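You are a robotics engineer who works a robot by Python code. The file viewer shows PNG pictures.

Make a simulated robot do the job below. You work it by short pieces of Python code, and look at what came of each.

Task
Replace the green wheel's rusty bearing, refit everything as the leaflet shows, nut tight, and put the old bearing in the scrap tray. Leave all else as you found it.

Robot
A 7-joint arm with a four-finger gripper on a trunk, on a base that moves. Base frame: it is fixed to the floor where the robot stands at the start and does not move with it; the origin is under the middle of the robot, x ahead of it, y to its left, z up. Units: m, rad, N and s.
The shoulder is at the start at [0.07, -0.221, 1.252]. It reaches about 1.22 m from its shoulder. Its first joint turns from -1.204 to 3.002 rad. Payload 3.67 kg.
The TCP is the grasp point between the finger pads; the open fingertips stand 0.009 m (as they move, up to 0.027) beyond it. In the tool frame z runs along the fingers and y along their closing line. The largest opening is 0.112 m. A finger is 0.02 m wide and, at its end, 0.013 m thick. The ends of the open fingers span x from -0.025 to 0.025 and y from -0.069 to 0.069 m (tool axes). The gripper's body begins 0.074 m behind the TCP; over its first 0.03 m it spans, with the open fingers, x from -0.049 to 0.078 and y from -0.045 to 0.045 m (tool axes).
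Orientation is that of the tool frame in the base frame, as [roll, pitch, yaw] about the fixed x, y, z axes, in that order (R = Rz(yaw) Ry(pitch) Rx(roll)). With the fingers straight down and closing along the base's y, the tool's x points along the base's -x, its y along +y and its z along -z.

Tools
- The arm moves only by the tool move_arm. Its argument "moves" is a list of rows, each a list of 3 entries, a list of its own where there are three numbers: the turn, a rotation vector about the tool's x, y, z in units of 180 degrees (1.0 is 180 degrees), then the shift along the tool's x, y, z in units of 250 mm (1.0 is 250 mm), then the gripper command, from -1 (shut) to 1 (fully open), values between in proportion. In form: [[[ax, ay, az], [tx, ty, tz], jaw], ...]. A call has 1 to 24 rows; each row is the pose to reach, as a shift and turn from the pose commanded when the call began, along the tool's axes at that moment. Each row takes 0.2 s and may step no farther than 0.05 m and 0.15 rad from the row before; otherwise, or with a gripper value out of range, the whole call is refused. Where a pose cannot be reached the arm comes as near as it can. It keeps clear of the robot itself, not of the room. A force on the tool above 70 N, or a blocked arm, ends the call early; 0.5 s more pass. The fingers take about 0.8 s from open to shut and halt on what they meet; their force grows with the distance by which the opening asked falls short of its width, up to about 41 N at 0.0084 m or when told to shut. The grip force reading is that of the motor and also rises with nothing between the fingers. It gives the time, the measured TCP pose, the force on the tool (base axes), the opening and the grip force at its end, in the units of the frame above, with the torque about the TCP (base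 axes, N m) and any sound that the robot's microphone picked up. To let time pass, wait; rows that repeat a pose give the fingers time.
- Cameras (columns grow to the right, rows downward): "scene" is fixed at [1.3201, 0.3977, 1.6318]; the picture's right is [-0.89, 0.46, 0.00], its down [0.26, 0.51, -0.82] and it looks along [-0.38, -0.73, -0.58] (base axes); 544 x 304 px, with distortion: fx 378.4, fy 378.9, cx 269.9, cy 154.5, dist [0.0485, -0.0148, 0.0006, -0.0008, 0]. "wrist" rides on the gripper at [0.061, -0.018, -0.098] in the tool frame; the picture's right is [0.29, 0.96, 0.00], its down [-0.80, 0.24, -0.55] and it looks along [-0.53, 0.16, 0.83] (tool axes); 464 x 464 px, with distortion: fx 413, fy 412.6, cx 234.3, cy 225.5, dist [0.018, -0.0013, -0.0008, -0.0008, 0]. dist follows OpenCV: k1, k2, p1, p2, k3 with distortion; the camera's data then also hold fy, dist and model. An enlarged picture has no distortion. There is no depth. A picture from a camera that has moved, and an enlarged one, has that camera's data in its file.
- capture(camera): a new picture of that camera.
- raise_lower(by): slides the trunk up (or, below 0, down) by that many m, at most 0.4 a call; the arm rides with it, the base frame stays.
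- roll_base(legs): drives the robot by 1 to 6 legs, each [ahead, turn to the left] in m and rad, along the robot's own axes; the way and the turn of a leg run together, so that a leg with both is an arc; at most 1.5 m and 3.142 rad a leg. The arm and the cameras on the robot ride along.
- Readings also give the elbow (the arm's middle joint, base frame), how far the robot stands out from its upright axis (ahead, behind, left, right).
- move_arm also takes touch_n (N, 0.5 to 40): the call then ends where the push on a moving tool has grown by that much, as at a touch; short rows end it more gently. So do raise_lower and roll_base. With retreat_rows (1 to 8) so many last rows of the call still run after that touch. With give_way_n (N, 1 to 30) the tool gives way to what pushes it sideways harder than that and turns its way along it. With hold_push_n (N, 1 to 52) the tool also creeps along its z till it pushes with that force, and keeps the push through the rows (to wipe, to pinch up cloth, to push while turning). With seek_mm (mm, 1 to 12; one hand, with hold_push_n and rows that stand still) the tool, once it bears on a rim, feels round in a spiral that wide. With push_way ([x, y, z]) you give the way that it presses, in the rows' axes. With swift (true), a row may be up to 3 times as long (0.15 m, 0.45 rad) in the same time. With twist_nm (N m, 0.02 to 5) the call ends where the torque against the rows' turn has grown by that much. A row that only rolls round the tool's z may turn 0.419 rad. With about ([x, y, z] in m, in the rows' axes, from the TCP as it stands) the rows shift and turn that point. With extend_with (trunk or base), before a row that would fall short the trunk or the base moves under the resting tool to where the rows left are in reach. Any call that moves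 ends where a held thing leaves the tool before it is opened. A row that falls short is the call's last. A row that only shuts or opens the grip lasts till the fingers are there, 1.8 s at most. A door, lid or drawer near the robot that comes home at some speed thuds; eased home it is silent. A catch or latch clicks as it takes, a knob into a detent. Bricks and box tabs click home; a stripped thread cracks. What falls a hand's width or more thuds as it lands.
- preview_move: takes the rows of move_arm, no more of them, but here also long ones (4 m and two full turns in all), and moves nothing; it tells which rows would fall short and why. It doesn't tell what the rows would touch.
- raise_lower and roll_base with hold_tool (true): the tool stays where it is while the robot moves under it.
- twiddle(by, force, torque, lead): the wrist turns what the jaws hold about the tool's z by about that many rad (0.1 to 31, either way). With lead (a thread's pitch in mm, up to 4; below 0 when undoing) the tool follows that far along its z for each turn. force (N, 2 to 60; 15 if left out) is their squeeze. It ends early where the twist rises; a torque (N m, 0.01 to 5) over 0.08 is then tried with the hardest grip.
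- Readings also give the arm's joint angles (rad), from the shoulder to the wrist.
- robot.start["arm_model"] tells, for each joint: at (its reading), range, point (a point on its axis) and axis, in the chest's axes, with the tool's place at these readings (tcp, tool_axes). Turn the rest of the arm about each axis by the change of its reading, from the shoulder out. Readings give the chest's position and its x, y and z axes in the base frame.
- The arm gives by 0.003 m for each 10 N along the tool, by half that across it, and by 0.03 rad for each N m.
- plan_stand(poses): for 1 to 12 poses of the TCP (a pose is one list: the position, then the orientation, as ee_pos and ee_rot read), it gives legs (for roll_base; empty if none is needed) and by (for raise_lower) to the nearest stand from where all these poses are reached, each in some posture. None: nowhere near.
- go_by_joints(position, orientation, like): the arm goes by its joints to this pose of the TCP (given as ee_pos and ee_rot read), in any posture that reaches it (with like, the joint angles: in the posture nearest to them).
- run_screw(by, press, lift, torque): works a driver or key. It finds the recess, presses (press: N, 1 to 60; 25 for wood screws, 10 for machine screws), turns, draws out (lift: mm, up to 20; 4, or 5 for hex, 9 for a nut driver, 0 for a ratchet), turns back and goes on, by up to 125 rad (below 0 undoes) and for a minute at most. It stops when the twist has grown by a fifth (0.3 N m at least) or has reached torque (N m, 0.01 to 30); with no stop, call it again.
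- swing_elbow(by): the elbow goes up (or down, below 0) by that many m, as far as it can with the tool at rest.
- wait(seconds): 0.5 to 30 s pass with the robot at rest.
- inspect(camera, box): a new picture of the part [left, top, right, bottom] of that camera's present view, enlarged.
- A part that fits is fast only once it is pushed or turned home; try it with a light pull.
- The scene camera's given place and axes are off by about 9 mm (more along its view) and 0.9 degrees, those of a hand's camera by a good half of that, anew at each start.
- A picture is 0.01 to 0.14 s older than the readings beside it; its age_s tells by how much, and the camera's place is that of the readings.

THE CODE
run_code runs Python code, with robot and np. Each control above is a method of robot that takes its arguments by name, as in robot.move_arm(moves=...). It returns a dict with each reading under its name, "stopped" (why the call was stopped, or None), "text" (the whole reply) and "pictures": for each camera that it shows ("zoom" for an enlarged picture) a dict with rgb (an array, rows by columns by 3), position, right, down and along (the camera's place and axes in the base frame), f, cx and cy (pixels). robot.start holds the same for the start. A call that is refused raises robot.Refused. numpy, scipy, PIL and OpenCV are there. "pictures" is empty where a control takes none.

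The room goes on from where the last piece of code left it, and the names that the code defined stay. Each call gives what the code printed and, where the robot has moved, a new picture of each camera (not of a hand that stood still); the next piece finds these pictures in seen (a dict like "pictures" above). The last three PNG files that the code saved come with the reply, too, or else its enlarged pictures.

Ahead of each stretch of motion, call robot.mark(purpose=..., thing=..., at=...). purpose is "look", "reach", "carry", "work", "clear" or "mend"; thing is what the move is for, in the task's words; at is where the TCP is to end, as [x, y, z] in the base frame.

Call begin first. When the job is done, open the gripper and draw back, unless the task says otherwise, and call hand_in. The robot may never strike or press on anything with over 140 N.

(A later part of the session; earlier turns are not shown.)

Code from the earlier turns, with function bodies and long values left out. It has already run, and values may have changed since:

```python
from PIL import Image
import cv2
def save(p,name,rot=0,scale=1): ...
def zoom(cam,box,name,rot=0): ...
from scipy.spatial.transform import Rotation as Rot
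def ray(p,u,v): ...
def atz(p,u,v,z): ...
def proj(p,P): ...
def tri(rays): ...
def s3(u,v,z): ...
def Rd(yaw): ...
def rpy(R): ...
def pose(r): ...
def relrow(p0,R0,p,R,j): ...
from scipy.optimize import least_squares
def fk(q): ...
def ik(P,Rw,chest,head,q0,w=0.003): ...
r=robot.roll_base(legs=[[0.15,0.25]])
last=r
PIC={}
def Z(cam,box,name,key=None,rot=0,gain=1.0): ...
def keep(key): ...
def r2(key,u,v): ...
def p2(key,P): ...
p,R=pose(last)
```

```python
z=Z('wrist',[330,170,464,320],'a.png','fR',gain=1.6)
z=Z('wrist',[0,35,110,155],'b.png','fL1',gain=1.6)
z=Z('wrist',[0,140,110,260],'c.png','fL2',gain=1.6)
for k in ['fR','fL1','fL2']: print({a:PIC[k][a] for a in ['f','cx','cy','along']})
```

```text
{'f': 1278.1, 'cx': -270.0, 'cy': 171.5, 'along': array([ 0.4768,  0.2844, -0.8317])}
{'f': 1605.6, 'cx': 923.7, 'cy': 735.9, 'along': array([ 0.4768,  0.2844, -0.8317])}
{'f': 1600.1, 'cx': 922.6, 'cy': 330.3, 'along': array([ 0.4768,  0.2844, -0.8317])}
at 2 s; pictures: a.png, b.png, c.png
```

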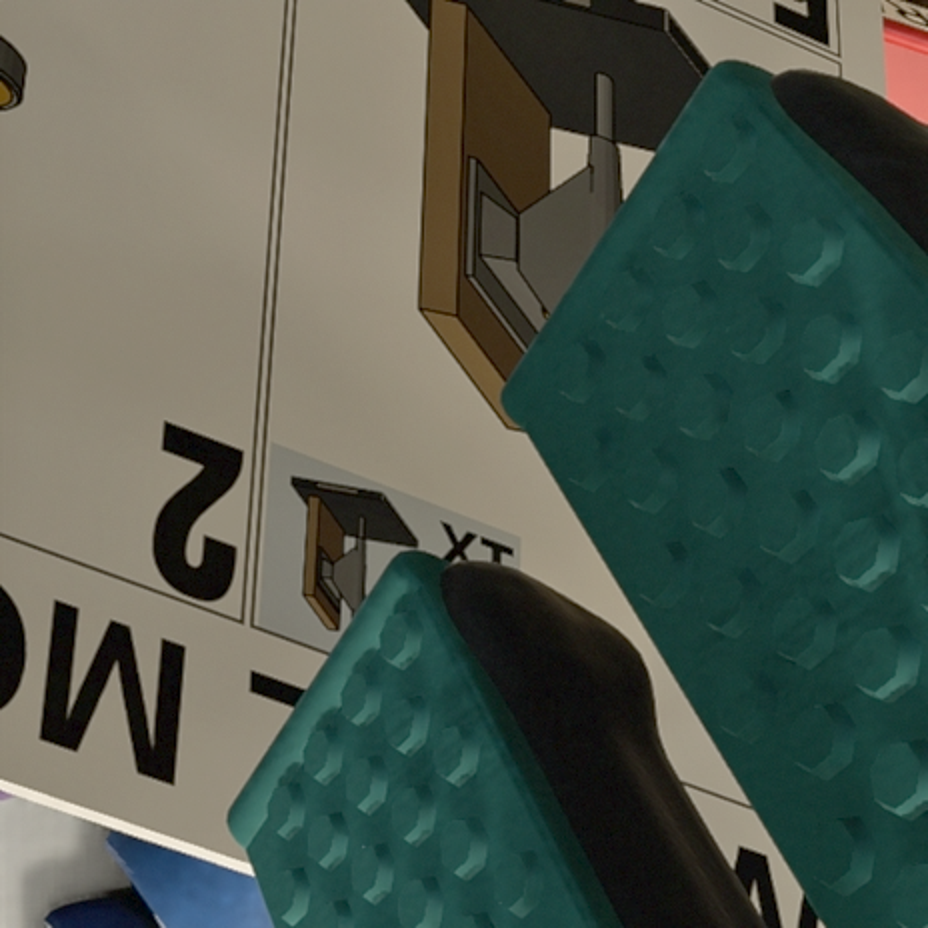

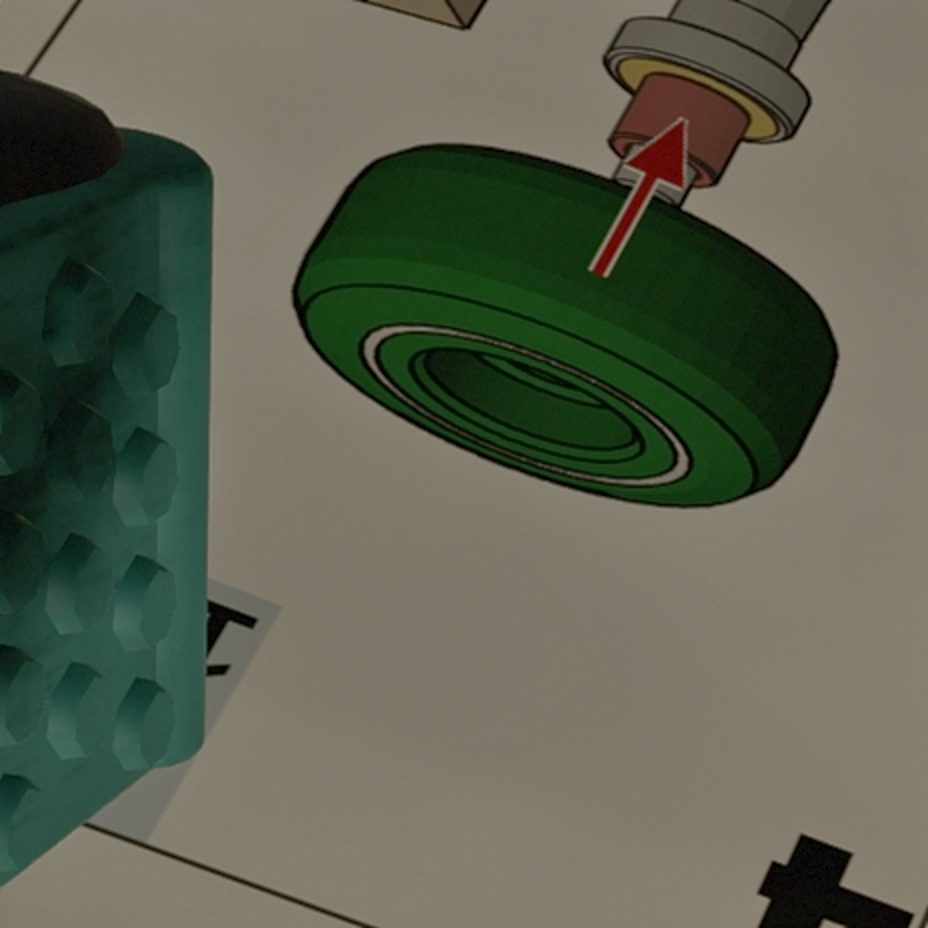

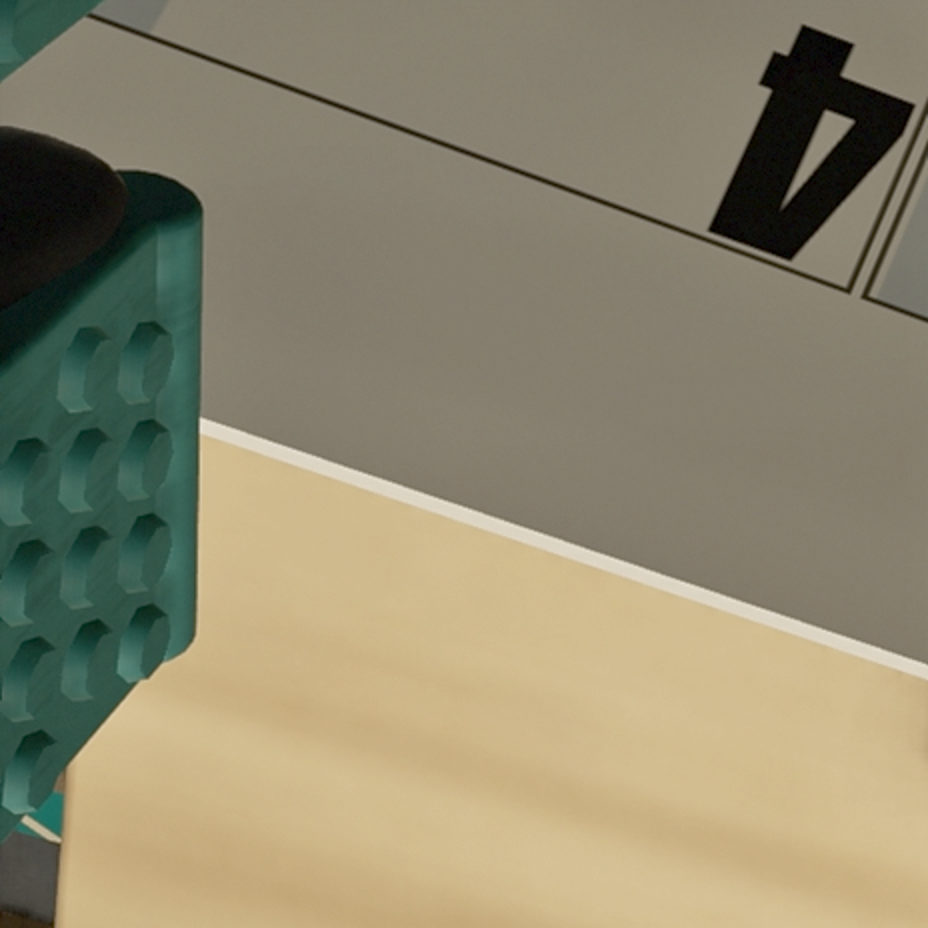

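```python
# observations: (key,u,v (2x px or None scale), point spec, sigma px(2x))
OBS=[]
def fo(key,u,v,x,y,s=4): OBS.append((key,u,v,('F',x,y),s))
for k,u,v,x,y in [('fR',713,58,.025,1),('fR',497,402,.005,1),('fR',396,551,-.005,1),('fR',225,825,-.025,1),('fL1',213,165,.025,-1),('fL1',204,750,.005,-1),('fL2',203,198,-.005,-1),('fL2',196,646,-.025,-1)]: fo(k,u,v,x,y,8)
for k,u,v,x,y in [('sg1',293,409,-.025,-1),('sg1',357,386,-.005,-1),('sg1',384,376,.005,-1),('sg1',446,352,.025,-1),('sg1',683,559,-.025,1)]: fo(k,u,v,x,y,3)
OBS+= [('w1',429,673,'tip',4),('s1',522,248,'tip',2),('w1',433,659,'nuttop',4),('s1',522,254,'nuttop',2)]
def camfix(p,th):
    # returns corrected copy of picture data
    q=dict(p);A=np.c_[p['right'],p['down'],p['along']]
    if p['cam']=='wrist':
        R=p['ee'][1];q['position']=p['position']+R@th[0:3];A=A@Rot.from_rotvec(th[3:6]).as_matrix()
    else:
        q['position']=p['position']+th[6:9];A=A@Rot.from_rotvec(th[9:12]).as_matrix()
    q['right'],q['down'],q['along']=A.T
    return q
TH=np.zeros(14);PT={}
def bundle(verbose=True):
    global TH,PT
    names=sorted({o[3] for o in OBS if isinstance(o[3],str)})
    names=[n for n in names if sum(o[3]==n for o in OBS)>1]
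    obs=[o for o in OBS if not isinstance(o[3],str) or o[3] in names]
    x0=np.r_[TH,np.concatenate([tri([r2(o[0],o[1],o[2]) for o in obs if o[3]==n])[0] for n in names])]
    sig=np.r_[[.004]*3,[.007]*3,[.007]*3,[.011]*3,.001,.001]
    def res(x):
        th=x[:14];out=[]
        for k,u,v,pt,s in obs:
            p=camfix(PIC[k],th)
            if isinstance(pt,str): i=names.index(pt);P=x[14+3*i:17+3*i]
            elif pt[0]=='F': P=p['ee'][0]+p['ee'][1]@[pt[1],pt[2]*(.056+th[12]),.009+th[13]]
            else: P=p['ee'][0]+p['ee'][1]@np.array(pt[1:])
            out.append(((proj(p,P)+.5)*2-.5-[u,v])/s)
        return np.r_[np.concatenate(out),th/sig]
    s=least_squares(res,x0,x_scale=0.001)
    TH=s.x[:14];PT={n:s.x[14+3*i:17+3*i] for i,n in enumerate(names)}
    sd=np.sqrt(np.diag(np.linalg.inv(s.jac.T@s.jac)))
    print('TH',TH,'\nsd',sd[:14])
    for i,n in enumerate(names): print(n,PT[n],sd[14+3*i:17+3*i])
    for i,o in enumerate(obs):
        e=s.fun[2*i:2*i+2]
        if verbose or np.abs(e).max()>1.5: print(o[0],o[3],np.round(e*o[4],1))
bundle()
def C(key): return camfix(PIC[key],TH)
def R2(key,u,v): return ray(C(key),(u+.5)/2-.5,(v+.5)/2-.5)
def P2(key,P): return (proj(C(key),P)+.5)*2-.5
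def A2(key,u,v,z):
    o,d=R2(key,u,v);return o+d*(z-o[2])/d[2]
CH=np.array(last['chest position']);HD=0.2478
q=np.array([2.0,0.3,0.9,2.0,-1.3,-0.9,1.3])
for P in [[0.62,0.15,1.17],[0.74,0.14,1.0],[0.68,0.3,0.89],[0.74,0.14,1.22],[1.0,-0.29,1.22],[1.0,-0.29,1.06]]:
    print(P,ik(P,Rd(0.18),CH,HD,q))
p0,R0=pose(last)
r=robot.preview_move(moves=[relrow(p0,R0,P,Rd(0.18),1) for P in [[0.62,0.15,1.17],[0.74,0.14,1.0],[0.68,0.3,0.89],[0.74,0.14,1.22],[1.0,-0.29,1.22],[1.0,-0.29,1.06]]]);print(r['text'])
```

```text
TH [-0.0024  0.0048  0.0023  0.0012  0.     -0.0032  0.0035 -0.0065 -0.0054
 -0.0051 -0.008   0.0059  0.0007 -0.0003] 
sd [0.0006 0.0008 0.0012 0.0058 0.0051 0.0022 0.0058 0.0052 0.0052 0.0046
 0.0056 0.0044 0.0003 0.001 ]
nuttop [ 1.0234 -0.2845  1.0766] [0.0017 0.0015 0.002 ]
tip [ 1.0234 -0.2846  1.0781] [0.0017 0.0015 0.002 ]
fR ('F', 0.025, 1) [1.1 2.1]
fR ('F', 0.005, 1) [-1.9 -0.8]
fR ('F', -0.005, 1) [2.6 0.4]
fR ('F', -0.025, 1) [ 1.9 -6.1]
fL1 ('F', 0.025, -1) [2.6 0.6]
fL1 ('F', 0.005, -1) [-0.5  4.6]
fL2 ('F', -0.005, -1) [-1.2  1.1]
fL2 ('F', -0.025, -1) [-3.3 -4.2]
sg1 ('F', -0.025, -1) [ 2.1 -0.5]
sg1 ('F', -0.005, -1) [-0.9 -0. ]
sg1 ('F', 0.005, -1) [ 2.1 -1.1]
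sg1 ('F', 0.025, -1) [-0.8  1.1]
sg1 ('F', -0.025, 1) [-2.7  0.5]
w1 tip [ 0.2 -0.1]
s1 tip [-0.1 -0.1]
w1 nuttop [-0.3  0.2]
s1 nuttop [0.2 0.1]
[0.62, 0.15, 1.17] (array([ 2.3821,  0.4523,  1.07  ,  2.2441, -1.0079, -1.1059,  1.5352]), np.float64(1.6514182669456938e-05), array([ 0.6524, -0.2877,  1.5892]))
[0.74, 0.14, 1.0] (array([ 2.1383,  0.4199,  0.8487,  2.0819, -1.2762, -0.9482,  1.4427]), np.float64(8.956196082831724e-06), array([ 0.7255, -0.2574,  1.4927]))
[0.68, 0.3, 0.89] (array([ 1.9432,  0.0629,  0.8879,  1.8875, -1.3472, -0.8565,  1.6759]), np.float64(2.3226379853796957e-05), array([ 0.7492, -0.0631,  1.4198]))
[0.74, 0.14, 1.22] (array([ 2.3506,  0.5173,  1.0535,  2.0082, -0.9774, -1.2618,  1.285 ]), np.float64(1.7954034411902647e-05), array([ 0.6608, -0.3176,  1.5679]))
[1.0, -0.29, 1.22] (array([ 2.3626,  1.0294,  0.8221,  1.5617, -1.1946, -1.5425,  0.4469]), np.float64(4.576215926590041e-05), array([ 0.5911, -0.544 ,  1.4416]))
[1.0, -0.29, 1.06] (array([ 2.2188,  1.0492,  0.7258,  1.6321, -1.2705, -1.3003,  0.4769]), np.float64(4.402495118696621e-05), array([ 0.61  , -0.5464,  1.3992]))
would fall short: row 1, 2, 3 (row 1: the arm would meet the robot's body; short by 0.333 m and 0.035 rad; another posture of the arm reaches the last pose; with extend_with the robot looks for a place from which the rows are in reach)
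at 2 s; pictures: scene, wrist
```

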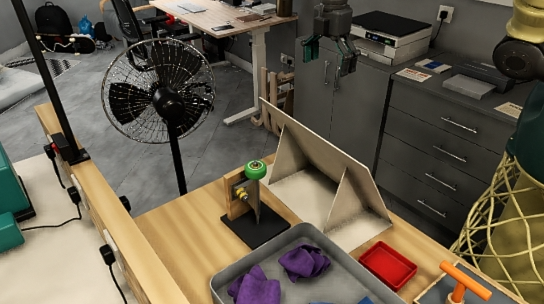

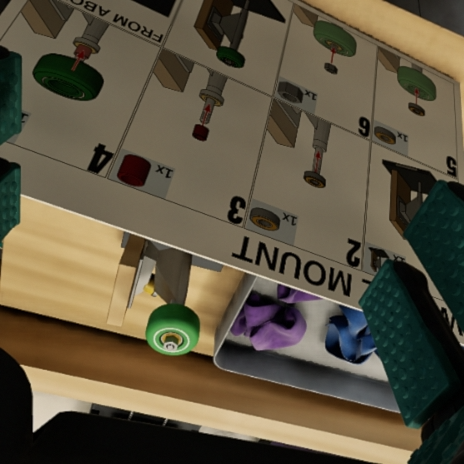

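```python
P=[0.62,0.13,1.18]
q1,e,el=ik(P,Rd(0.18),CH,HD,np.array([2.3,0.45,1.0,2.2,-1.0,-1.1,1.5]))
q0=np.array(last['joint angles']);Rc=Rot.from_euler('z',HD).as_matrix()
for s in np.linspace(0,1,6):
    a,b,c=fk(q0+(q1-q0)*s);print(Rc@a+CH,(Rc@b)[:,2],Rc@c[3]+CH)
robot.mark(purpose='reach',thing='T-handle nut tool',at=P)
try:
    r=robot.go_by_joints(position=P,orientation=rpy(Rd(0.18)),like=q1.tolist());last=r;print(r['text'])
except robot.Refused as e: print('refused',e)
```

```text
[ 0.7719 -0.3685  1.2493] [-0.0005 -0.0007 -1.    ] [ 0.4515 -0.1279  1.7377]
[ 0.7518 -0.2425  1.1465] [-0.3015 -0.0088 -0.9534] [ 0.5066 -0.162   1.7159]
[ 0.71   -0.1308  1.0934] [-0.4421 -0.1183 -0.8891] [ 0.5536 -0.196   1.6888]
[ 0.6692 -0.0331  1.083 ] [-0.4038 -0.2168 -0.8888] [ 0.592  -0.2314  1.6584]
[0.6392 0.0546 1.1112] [-0.2333 -0.1935 -0.953 ] [ 0.6216 -0.2696  1.6259]
[0.62 0.13 1.18] [-0. -0. -1.] [ 0.6426 -0.3116  1.5916]
time_s: 6.4
ee_pos: [0.6202, 0.1299, 1.1799]
ee_rot: [3.14, -0.001, -2.96]
contact_force: [-1.0, 0.4, 0.0]
moment: [-0.01, -0.02, 0.0]
gripper_width: 0.112
grip_force: 0.1
joint angles: [2.464, 0.466, 1.002, 2.267, -0.953, -1.072, 1.47]
elbow: [0.6225, -0.3017, 1.6126]
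trunk travel left (down, up): [-0.7, 0.14]
robot x, y, heading: [0.1424, 0.0165, 0.245]
stands out: [0.538, 0.28, 0.3, 0.519]
chest position: [0.1483, 0.0172, 1.2522]
chest axes: [[0.9694, 0.2453, -0.0001], [-0.2453, 0.9694, 0.0004], [0.0002, -0.0004, 1.0]]
at 6 s; pictures: scene, wrist
```

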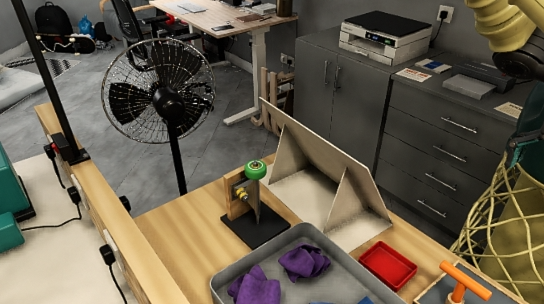

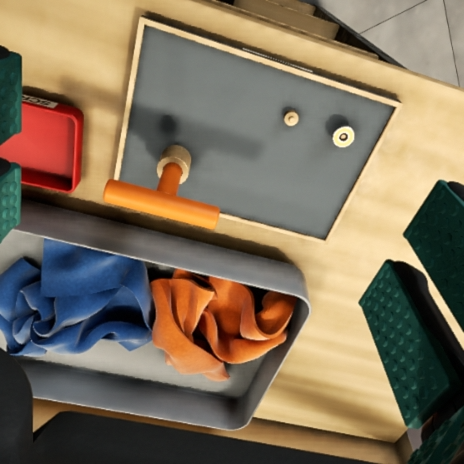

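```python
keep('2')
z=Z('wrist',[272,80,362,170],'a.png','w2p')
z=Z('wrist',[95,120,230,255],'b.png','w2t')
z=Z('wrist',[105,0,415,310],'c.png','w2m')
```

```text
at 6 s; pictures: a.png, b.png, c.png
```

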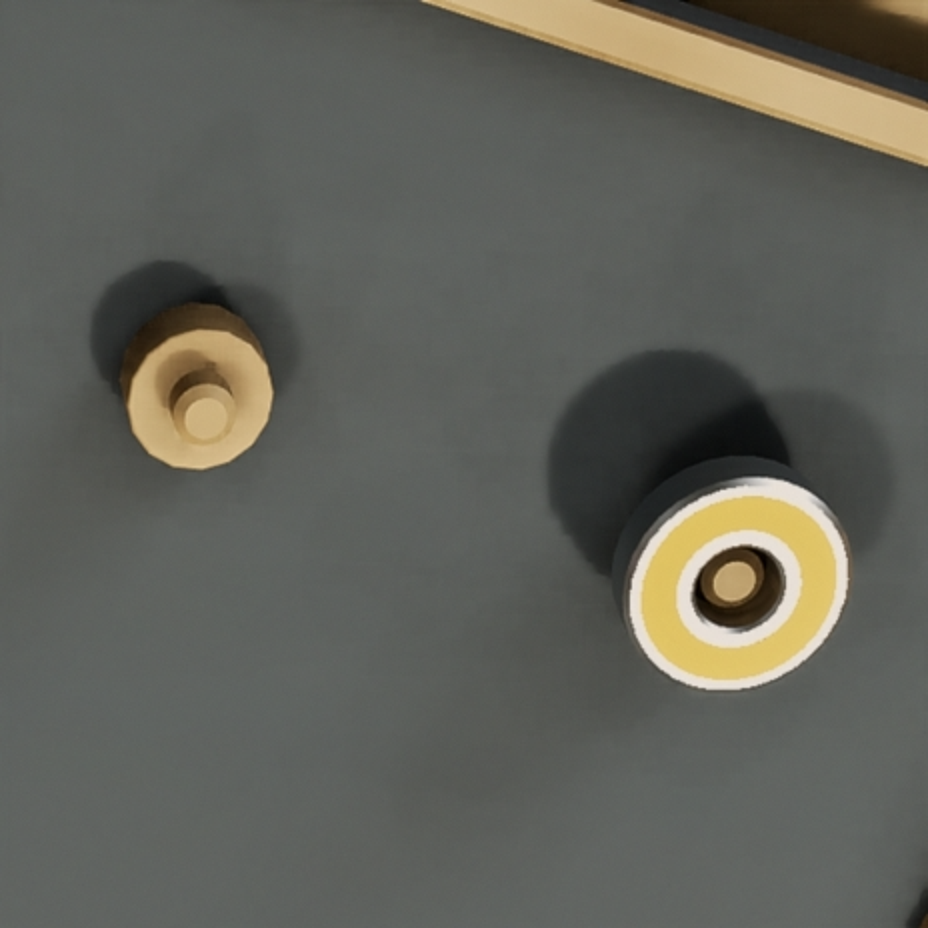

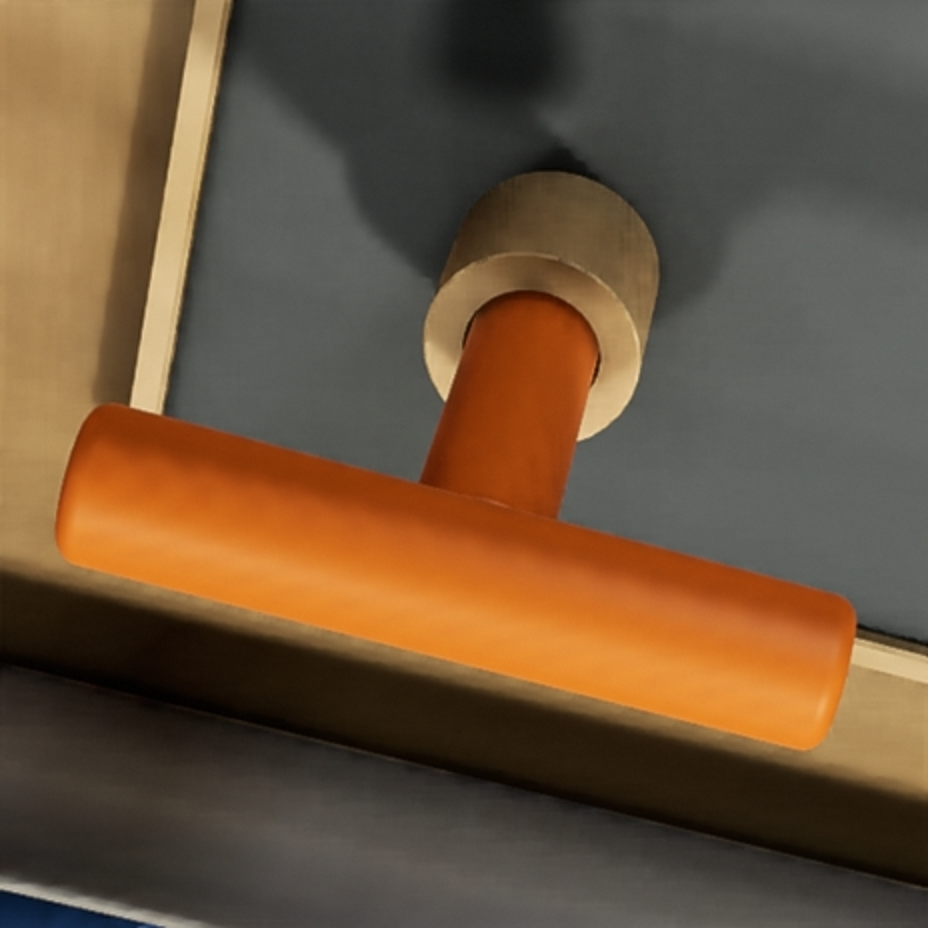

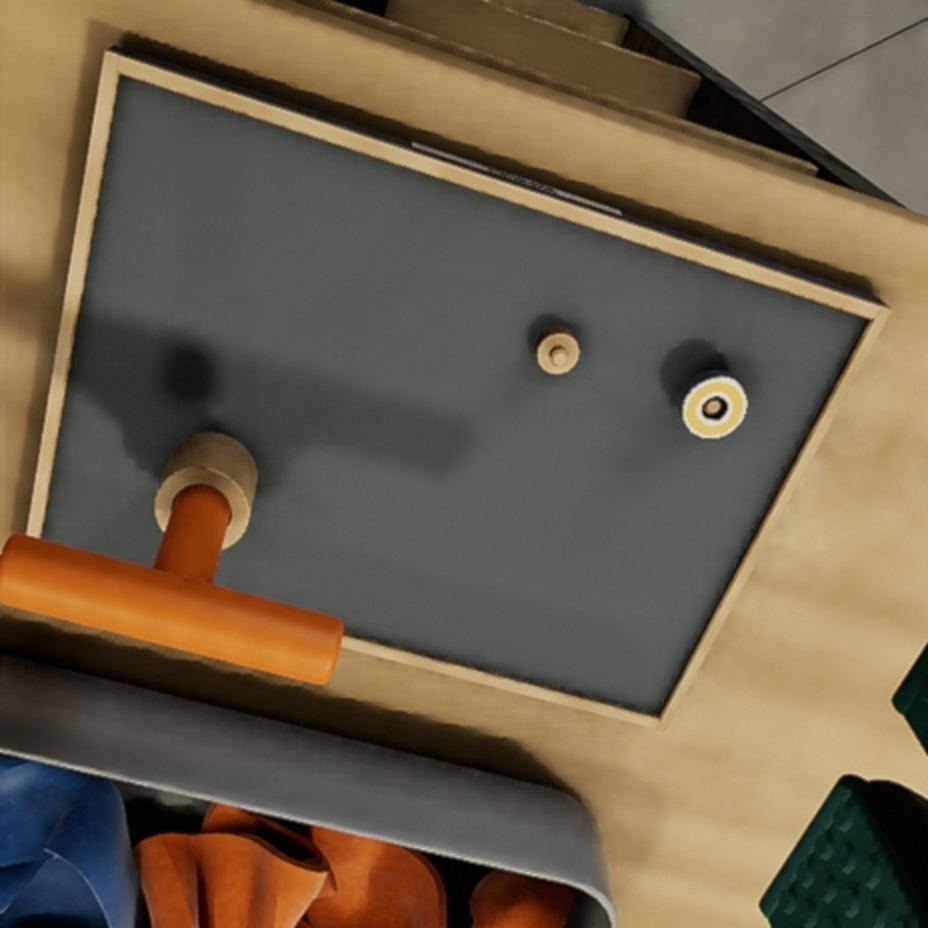

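```python
z=Z('scene',[408,250,504,304],'a.png','s2t')
z=Z('scene',[335,215,455,295],'b.png','s2r')
z=Z('wrist',[0,80,120,200],'c.png','w2r')
```

```text
at 6 s; pictures: a.png, b.png, c.png
```

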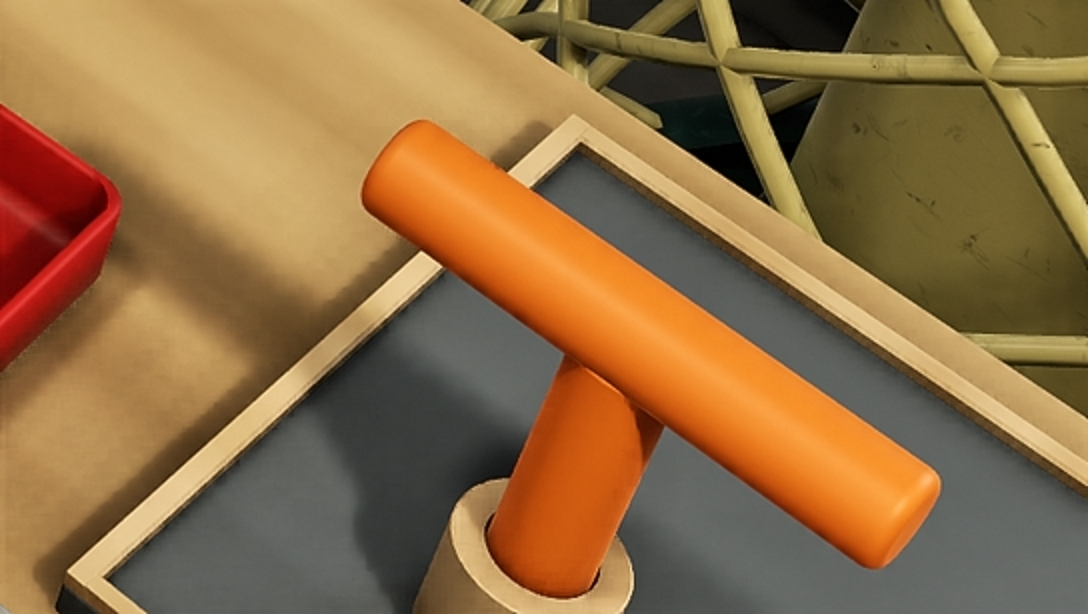

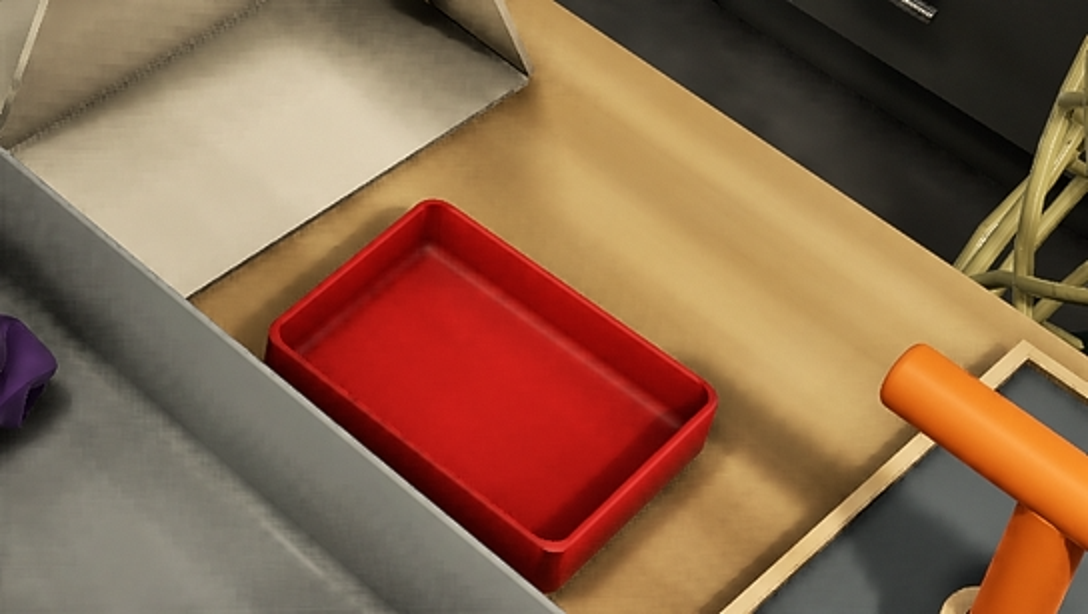

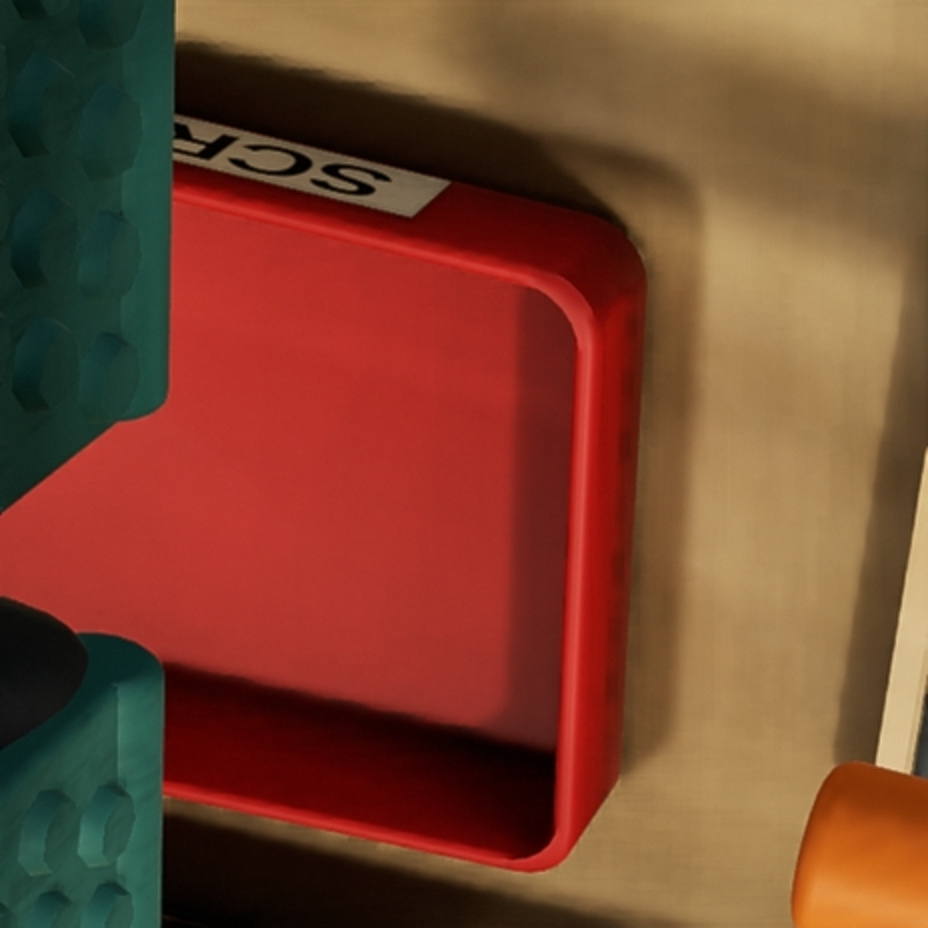

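```python
OBS+=[('s2t',581,139,'matin',2),('w2m',120,73,'matin',1.5),('s2t',574,115,'matout',2),('w2m',107,52,'matout',1.5)]
bundle(False)
def hsv(key): return cv2.cvtColor(PIC[key]['rgb'],cv2.COLOR_RGB2HSV).astype(int)
def contour(m):
    m=cv2.resize(cv2.GaussianBlur(m.astype(np.float32),(0,0),0.7),None,fx=2,fy=2,interpolation=cv2.INTER_LINEAR)>0.4
    cs,_=cv2.findContours(m.astype(np.uint8),cv2.RETR_EXTERNAL,cv2.CHAIN_APPROX_NONE)
    return max(cs,key=cv2.contourArea)[:,0,:].astype(float)
def rays2(key,uv):
    p=C(key);uv=(np.array(uv,float)+.5)/2-.5
    d=np.outer((uv[:,0]-p['cx'])/p['f'],p['right'])+np.outer((uv[:,1]-p['cy'])/p['f'],p['down'])+p['along']
    return p['position'],d/np.linalg.norm(d,axis=1)[:,None]
def orange(key):
    h=hsv(key);return (h[...,0]>2)&(h[...,0]<17)&(h[...,1]>165)&(h[...,2]>60)
def sdcyl(X,c,a,r,hl,rr):
    d=X-c;t=d@a;rad=np.linalg.norm(d-t[...,None]*a,axis=-1)
    u=rad-r+rr;v=np.abs(t)-hl+rr
    return np.minimum(np.maximum(u,v),0)+np.hypot(np.maximum(u,0),np.maximum(v,0))-rr
def raymin(o,d,c,sdf,span=0.08,n=321):
    t=((c-o)@d.T)[:,None]+np.linspace(-span,span,n)
    return sdf(o+t[...,None]*d[:,None,:]).min(1)
c1=contour(orange('w2t'))[::8];c1=c1[c1[:,1]>365]
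c2=contour(orange('s2t'))[::8];c2=c2[(c2[:,1]<510)|(c2[:,0]>700)]
def Tsdf(x):
    R=Rot.from_euler('xyz',x[3:6]).as_matrix();c=x[:3]
    return lambda X:np.minimum(sdcyl(X,c,R[:,1],x[6],x[7],.003),sdcyl(X,c-.05*R[:,2],R[:,2],x[8],.05,0))
def f(x): return np.concatenate([raymin(*rays2(k,c),x[:3],Tsdf(x)) for k,c in [('w2t',c1),('s2t',c2)]])*1000
c0=tri([R2('w2t',456,578),R2('s2t',645,340)]);print(c0)
s=least_squares(f,np.r_[c0[0],0,0,.2,.01,.05,.009],loss='soft_l1',f_scale=.3,x_scale=.001);print(s.x,np.median(np.abs(s.fun)));TX=s.x
print('holder',tri([R2('w2t',532,349),R2('s2t',541.5,555)]))
print('tray',tri([R2('w2r',572,297),R2('s2r',711,398)]),tri([R2('w2r',553,856),R2('s2r',553,546)]))
for k,c,n in [('w2t',c1,'a.png'),('s2t',c2,'b.png')]:
    im=cv2.resize(PIC[k]['rgb'],None,fx=2,fy=2)
    for u,v in c: cv2.circle(im,(int(u),int(v)),2,(0,255,255),-1)
    Image.fromarray(im[::2,::2]).save(n)
```

```text
TH [-0.0024  0.0049  0.0023  0.0015 -0.0003 -0.0033  0.0046 -0.0058 -0.0044
 -0.0057 -0.0075  0.0058  0.0007 -0.0002] 
sd [0.0006 0.0008 0.0012 0.0057 0.0049 0.0022 0.0043 0.0045 0.0038 0.0043
 0.0053 0.0044 0.0003 0.001 ]
matin [0.6486 0.06   0.8741] [0.0018 0.0017 0.0029]
matout [0.645  0.0548 0.8744] [0.0018 0.0017 0.0029]
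nuttop [ 1.0237 -0.2844  1.0762] [0.0013 0.0015 0.0016]
tip [ 1.0237 -0.2845  1.0777] [0.0013 0.0015 0.0016]
(array([0.7563, 0.1349, 0.9646]), [np.float64(0.001757359305495665), np.float64(0.001757359305495693)])
[0.7566 0.1345 0.9649 0.0042 0.0819 0.1792 0.0103 0.0495 0.0092] 0.08642194068387773
holder (array([0.7561, 0.1351, 0.8985]), [np.float64(0.0007524783734624397), np.float64(0.000752478373462392)])
tray (array([0.7561, 0.0297, 0.8832]), [np.float64(0.000163081898496597), np.float64(0.00016308189849671196)]) (array([0.8361, 0.0484, 0.8833]), [np.float64(0.00032217278382171534), np.float64(0.00032217278382167344)])
at 6 s; pictures: a.png, b.png
```

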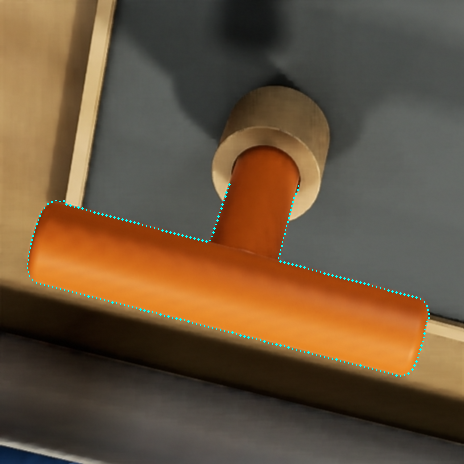

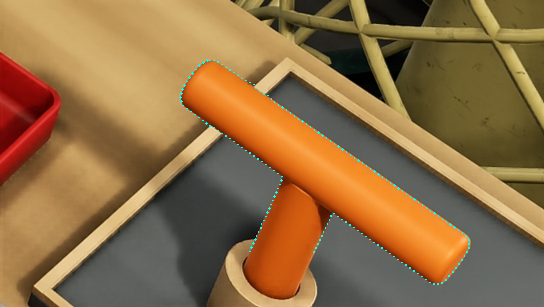

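```python
from scipy.spatial.transform import Slerp
CMD=[np.array([0.62,0.13,1.18]),Rd(0.18),1.0]
def jaw(w): return float(np.clip(w/0.056-1,-1,1))
def show(r):
    p,R=pose(r)
    print('t',r['time_s'],'p',p,'yaw %.3f'%np.arctan2(-R[1,0],-R[0,0]),'tilt',R[:2,2],'F',r['contact_force'],'M',r['moment'],'w',r['gripper_width'],'g',r['grip_force'],'q',r['joint angles'],'STOP' if r['stopped'] else '',r['stopped'] or '')
    for k in r:
        if k not in robot.start and k!='pictures': print('   ',k,':',r[k])
def rounded(pts,rad):
    pts=[np.array(p,float) for p in pts];out=[pts[0]]
    for i in range(1,len(pts)-1):
        a,b,c=pts[i-1:i+2];rr=rad[i-1] if hasattr(rad,'__len__') else rad
        la,lc=np.linalg.norm(a-b),np.linalg.norm(c-b)
        ra=min(rr,la*(1 if i==1 else .5));rc=min(rr,lc*(1 if i==len(pts)-2 else .5))
        A=b+(a-b)/la*ra;Cc=b+(c-b)/lc*rc
        out+=[(1-t)**2*A+2*t*(1-t)*b+t*t*Cc for t in np.linspace(0,1,20)]
    out.append(pts[-1]);out=np.array(out)
    s=np.r_[0,np.cumsum(np.linalg.norm(np.diff(out,axis=0),axis=1))]+np.arange(len(out))*1e-12
    u=np.linspace(0,s[-1],400)
    return np.c_[[np.interp(u,s,out[:,k]) for k in range(3)]].T
def plan(pts,R=None,j=None,rad=0.05,step=0.046,rspan=(0,1),jspan=(0,1),ramp=2.0,astep=0.14):
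    R=CMD[1] if R is None else R;j=CMD[2] if j is None else j
    P=rounded([CMD[0]]+list(pts),rad);u=np.linspace(0,1,len(P))
    fr=np.clip((u-rspan[0])/(rspan[1]-rspan[0]),0,1);fj=np.clip((u-jspan[0])/(jspan[1]-jspan[0]),0,1)
    rv=Rot.from_matrix(CMD[1].T@R).as_rotvec()
    m=np.r_[0,np.cumsum(np.maximum(np.linalg.norm(np.diff(P,axis=0),axis=1)/step,np.diff(fr)*np.linalg.norm(rv)/astep)+1e-9)]
    n=1
    while True:
        k=np.arange(n)+.5;v=np.minimum(1,np.minimum(k,n-k)/ramp) if ramp else np.ones(n)
        if v.sum()>=m[-1]: break
        n+=1
    ss=np.cumsum(v)/v.sum()*m[-1];out=[]
    for x in ss:
        out.append((np.array([np.interp(x,m,P[:,k]) for k in range(3)]),CMD[1]@Rot.from_rotvec(rv*np.interp(x,m,fr)).as_matrix(),CMD[2]+(j-CMD[2])*np.interp(x,m,fj)))
    return out
def run(L,dry=False,**kw):
    global last
    for i in range(0,len(L),24):
        part=L[i:i+24]
        rows=[relrow(CMD[0],CMD[1],p,R,np.clip(j,-1,1)) for p,R,j in part]
        if dry: print(len(L),robot.preview_move(moves=rows)['text']);return
        r=robot.move_arm(moves=rows,**kw);last=r;show(r)
        if r['stopped'] or any(k in kw for k in ['hold_push_n','give_way_n']):
            CMD[0],CMD[1]=pose(r);CMD[2]=part[-1][2]
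            if r['stopped']: break
        else: CMD[:]=[part[-1][0].copy(),part[-1][1].copy(),part[-1][2]]
    return r
def grip(j,**kw): return run([(CMD[0],CMD[1],j)],**kw)
def mark(purpose,thing,at): robot.mark(purpose=purpose,thing=thing,at=[float(round(a,4)) for a in at])
TC=np.array([0.7563,0.1348,0.965]);YT=0.179+np.pi/2
L=plan([TC+[0,0,.12],TC+[0,0,.06]],Rd(YT),jaw(.06),rspan=(0,.85))
run(L,dry=True)
mark('reach','T-handle nut tool',TC)
r=run(L)
```

```text
14 every row is in reach
t 9.6 p [0.7561 0.1338 1.0255] yaw 1.747 tilt [-0.0024 -0.0014] F [0.0, 0.2, 0.8] M [-0.02, 0.04, 0.0] w 0.0597 g 0.1 q [2.03, 0.532, 1.025, 2.054, -1.332, -1.14, -0.14]  
    joints allow a turn about the tool's z of : [4.189, -2.793]
at 10 s; pictures: scene, wrist
```

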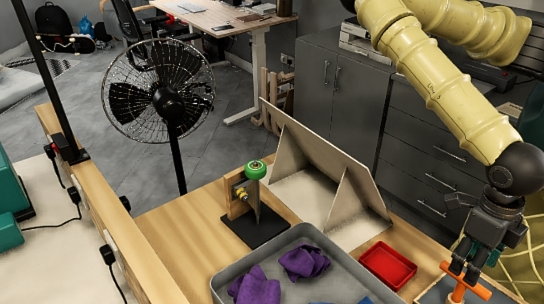

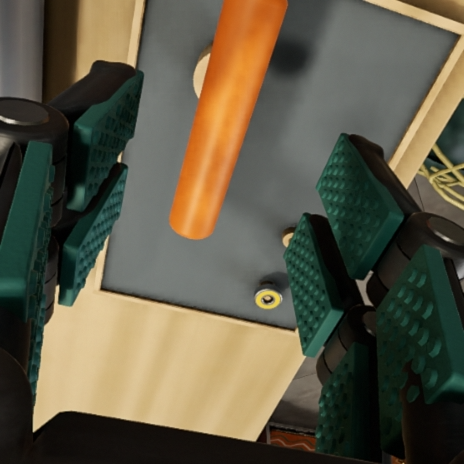

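```python
keep('3')
r=robot.capture(camera='wrist');print(r['text']);print(r['pictures']['wrist']['position'],PIC['3w']['position'],last['pictures'].keys())
z=Z('wrist',[235,222,330,317],'a.png','w3p')
z=Z('wrist',[0,0,464,464],'b.png','w3m')
z=Z('scene',[416,240,530,304],'c.png','s3')
for k in ['1w','2w','3w','w3p']:
    p=PIC[k];pp,R=p['ee'];print(R.T@(p['position']-pp),R.T@p['right'],R.T@p['along'])
```

```text
taken
[0.7856 0.078  1.1232] [0.7856 0.078  1.1232] dict_keys([])
[ 0.0626 -0.0188 -0.099 ] [0.2874 0.9578 0.0014] [-0.5305  0.1579  0.8329]
[ 0.0615 -0.0179 -0.0985] [0.2886 0.9575 0.0021] [-0.5295  0.1578  0.8335]
[ 0.0602 -0.019  -0.0977] [ 0.2884  0.9575 -0.0008] [-0.5295  0.1602  0.8331]
[ 0.0602 -0.019  -0.0977] [ 0.2884  0.9575 -0.0008] [-0.5295  0.1602  0.8331]
at 10 s; pictures: a.png, b.png, c.png
```

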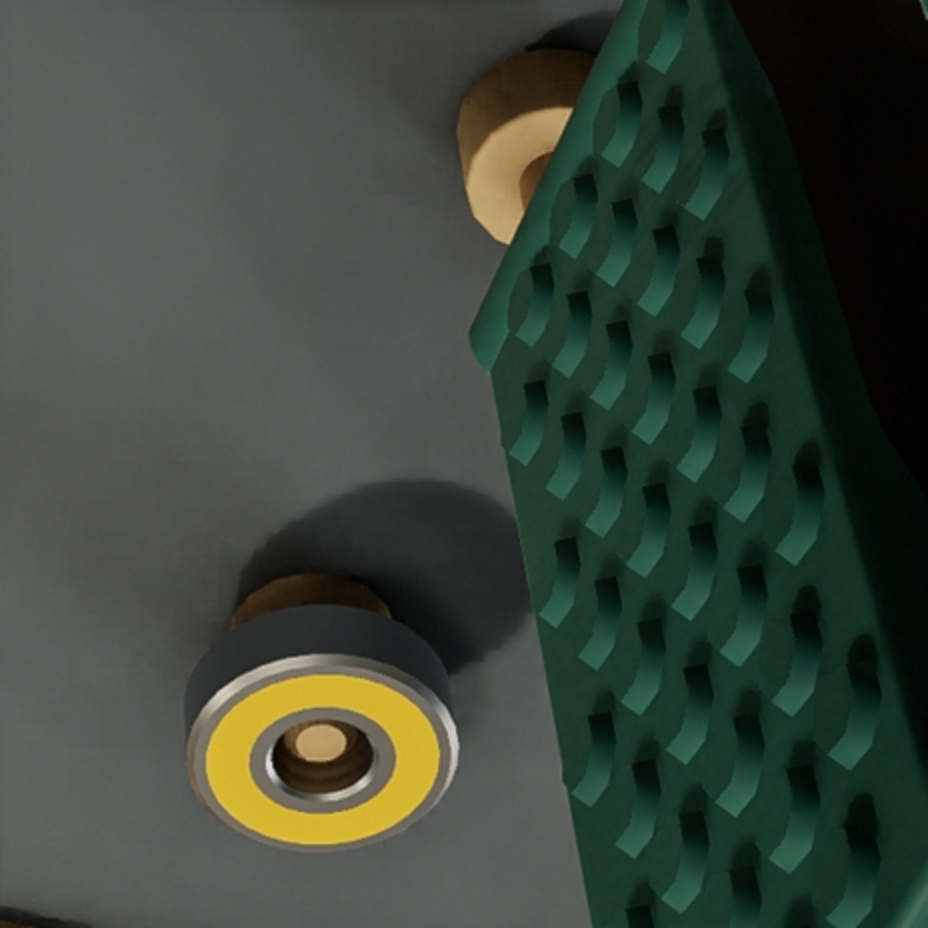

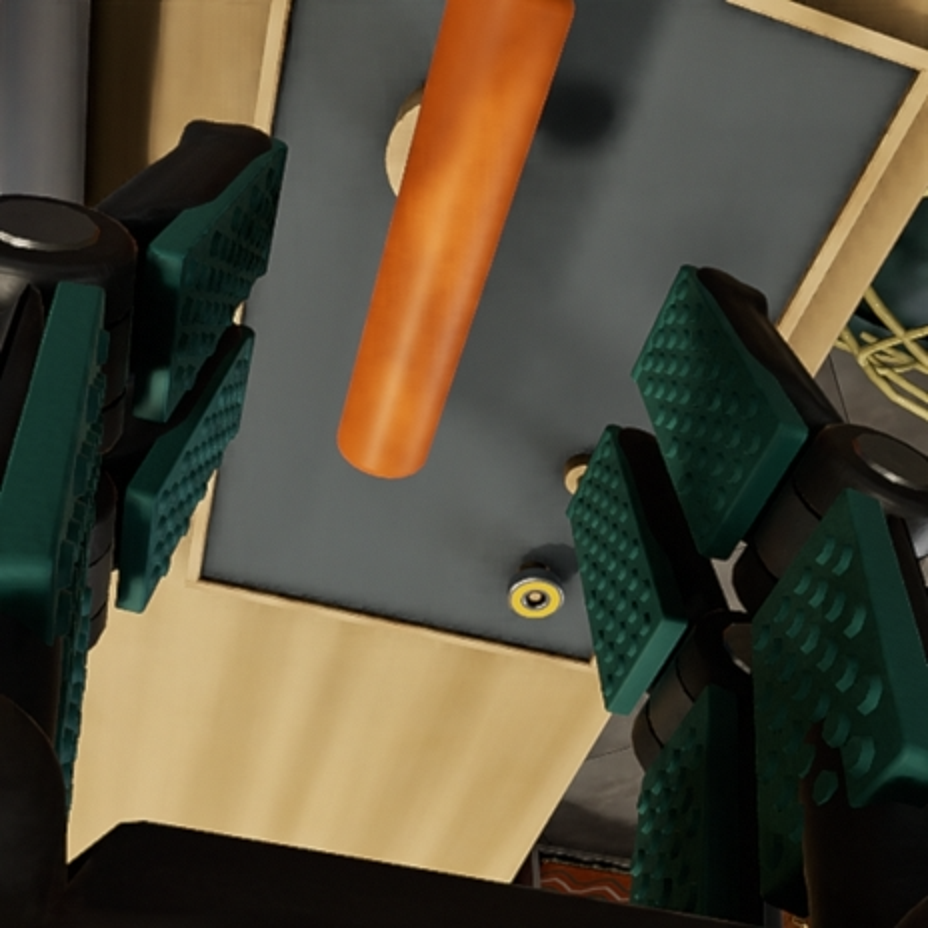

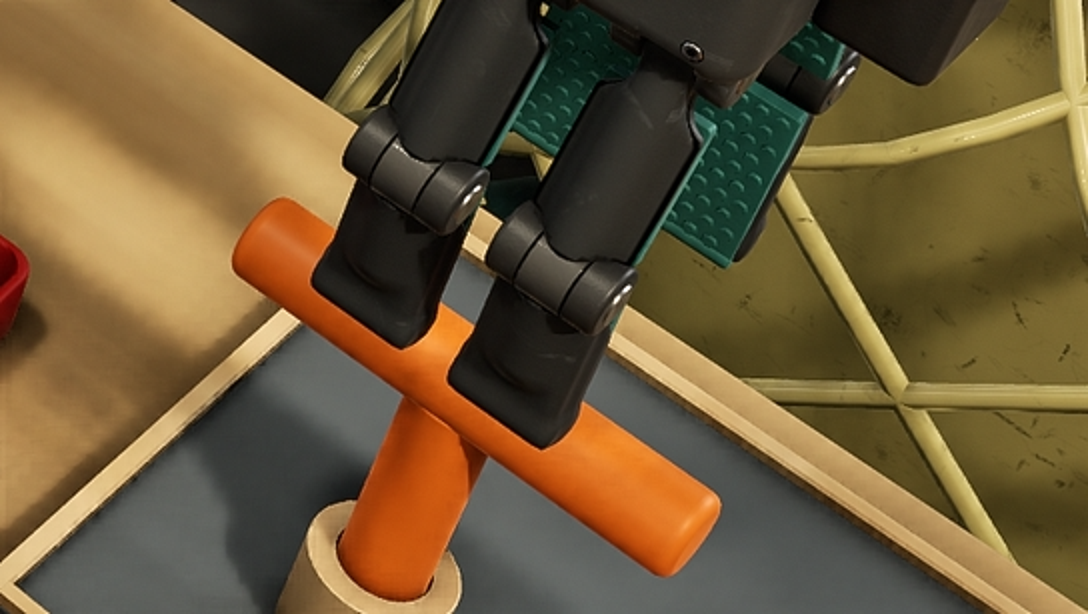

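```python
def yellow(key):
    h=hsv(key);return (h[...,0]>17)&(h[...,0]<32)&(h[...,1]>125)&(h[...,2]>150)
for k in ['w2p','w3p']:
    e=cv2.fitEllipse(contour(yellow(k)).astype(np.float32));print(e)
    OBS.append((k,e[0][0],e[0][1],'newb',4))
OBS+=[('w2p',733,581,'newpeg',4),('w3p',321,743,'newpeg',4),('w3m',919,71,'matin',1.5),('w2m',658,716,'matin2',1.5),('w3m',200,579,'matin2',1.5),('w2m',868,319,'matin3',1.5),('w3m',591,662,'matin3',1.5)]
bundle()
c3=contour(orange('w3m'))[::8];c3=c3[c3[:,1]>6]
def f(x): return np.concatenate([raymin(*rays2(k,c),x[:3],Tsdf(x)) for k,c in [('w2t',c1),('s2t',c2),('w3m',c3)]])*1000
s=least_squares(f,TX,loss='soft_l1',f_scale=.3,x_scale=.001);print(s.x,np.median(np.abs(s.fun)))
for k,(pp,R) in [('2w',(np.array([.62,.13,1.18]),Rd(.18))),('3w',CMD[:2])]:
    p=PIC[k];print(R.T@(p['position']-pp),R.T@p['right'],R.T@p['along'])
print('holder',tri([R2('w2t',532,349),R2('s2t',541.5,555)]))
```

```text
((737.8693237304688, 587.1829223632812), (167.53314208984375, 197.25035095214844), 56.23782730102539)
((322.1766662597656, 759.0173950195312), (169.8223114013672, 234.43081665039062), 86.46905517578125)
TH [-0.0019  0.0056  0.0026 -0.0023 -0.0064 -0.0042  0.0041 -0.0057 -0.0036
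 -0.0056 -0.0097  0.013   0.0006 -0.0002] 
sd [0.0004 0.0002 0.0011 0.0026 0.0011 0.0021 0.0041 0.0038 0.0037 0.004
 0.0049 0.0013 0.0003 0.001 ]
matin [0.6511 0.0587 0.8705] [0.0008 0.0005 0.0016]
matin2 [0.7738 0.3334 0.8698] [0.0006 0.0013 0.0024]
matin3 [0.6076 0.3033 0.8703] [0.0008 0.001  0.0021]
matout [0.6474 0.0535 0.8708] [0.0008 0.0006 0.0016]
newb [0.6535 0.272  0.8822] [0.0006 0.0007 0.0018]
newpeg [0.6536 0.2719 0.8805] [0.0006 0.0007 0.0018]
nuttop [ 1.025  -0.2854  1.0774] [0.0006 0.0006 0.0013]
tip [ 1.025  -0.2855  1.0789] [0.0006 0.0006 0.0013]
fR ('F', 0.025, 1) [2.4 1.3]
fR ('F', 0.005, 1) [-1.3 -1. ]
fR ('F', -0.005, 1) [3.  0.3]
fR ('F', -0.025, 1) [ 2.3 -6.6]
fL1 ('F', 0.025, -1) [-0.8  2.4]
fL1 ('F', 0.005, -1) [-0.6  5. ]
fL2 ('F', -0.005, -1) [0.  0.7]
fL2 ('F', -0.025, -1) [ 0.4 -6.5]
sg1 ('F', -0.025, -1) [2.4 0.4]
sg1 ('F', -0.005, -1) [-0.9  0.4]
sg1 ('F', 0.005, -1) [ 2.  -0.9]
sg1 ('F', 0.025, -1) [-1.2  0.8]
sg1 ('F', -0.025, 1) [-2.4 -1.5]
w1 tip [ 0.1 -0. ]
s1 tip [-0.1 -0. ]
w1 nuttop [-0.5  0.2]
s1 nuttop [0.3 0.2]
s2t matin [0.  0.5]
w2m matin [-0.2  0.1]
s2t matout [-0.3 -0.2]
w2m matout [0.3 0. ]
w2p newb [-0.4 -0.6]
w3p newb [-0.4  0.4]
w2p newpeg [-0.5 -0.8]
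w3p newpeg [-0.6  0.6]
w3m matin [0.3 0.1]
w2m matin2 [0.2 0.8]
w3m matin2 [ 0.6 -0.5]
w2m matin3 [-0.3 -0.5]
w3m matin3 [-0.6  0.5]
[ 0.7595  0.1339  0.963  -0.0012  0.0655  0.1749  0.0104  0.0498  0.0093] 0.15777479534101121
[ 0.0612 -0.0182 -0.0984] [0.2902 0.957  0.0003] [-0.5284  0.16    0.8338]
[ 0.0611 -0.0187 -0.0982] [ 0.2853  0.9584 -0.0036] [-0.5292  0.1607  0.8332]
holder (array([0.7593, 0.1341, 0.8963]), [np.float64(0.0006324526143153429), np.float64(0.0006324526143153666)])
at 10 s; pictures: none, as the robot has not moved
```

```python
MP=np.array([0.0612,-0.01836,-0.0984]);_r=np.array([0.2873,0.9578,0]);_a=np.array([-0.5306,0.1592,0.8325]);MA=Rot.from_matrix(np.c_[_r,np.cross(_a,_r),_a]).as_matrix()
def tcp(p=None):
    if p is None: p=robot.capture(camera='wrist')['pictures']['wrist']
    R=Rot.from_matrix(np.c_[p['right'],p['down'],p['along']]@MA.T).as_matrix()
    return p['position']-R@MP,R
def st():
    p,R=tcp();print('TCP',p,'yaw %.4f'%np.arctan2(-R[1,0],-R[0,0]),'tilt',R[:2,2],'err mm',(p-CMD[0])*1000);return p,R
TC=np.array([0.7594,0.134,0.963]);YT=0.175+np.pi/2
L=plan([TC],Rd(YT),jaw(.04),step=.025)
L+=[(TC,Rd(YT),jaw(.04)),(TC,Rd(YT),-1)]
r=run(L);TGRASP=st()
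```

```text
t 11.3 p [0.7587 0.1337 0.9629] yaw 1.747 tilt [-0.0035 -0.0006] F [-0.2, 0.0, 0.3] M [0.0, 0.03, 0.02] w 0.0201 g 40.5 q [1.957, 0.51, 0.972, 2.042, -1.421, -1.073, -0.11]  
    mean force : [-0.12, 0.03, 0.59]
    joints allow a turn about the tool's z of : [4.189, -2.793]
TCP [0.7583 0.1327 0.9627] yaw 1.7483 tilt [-0.0044 -0.0018] err mm [-1.1173 -1.278  -0.2709]
at 11 s; pictures: scene, wrist
```

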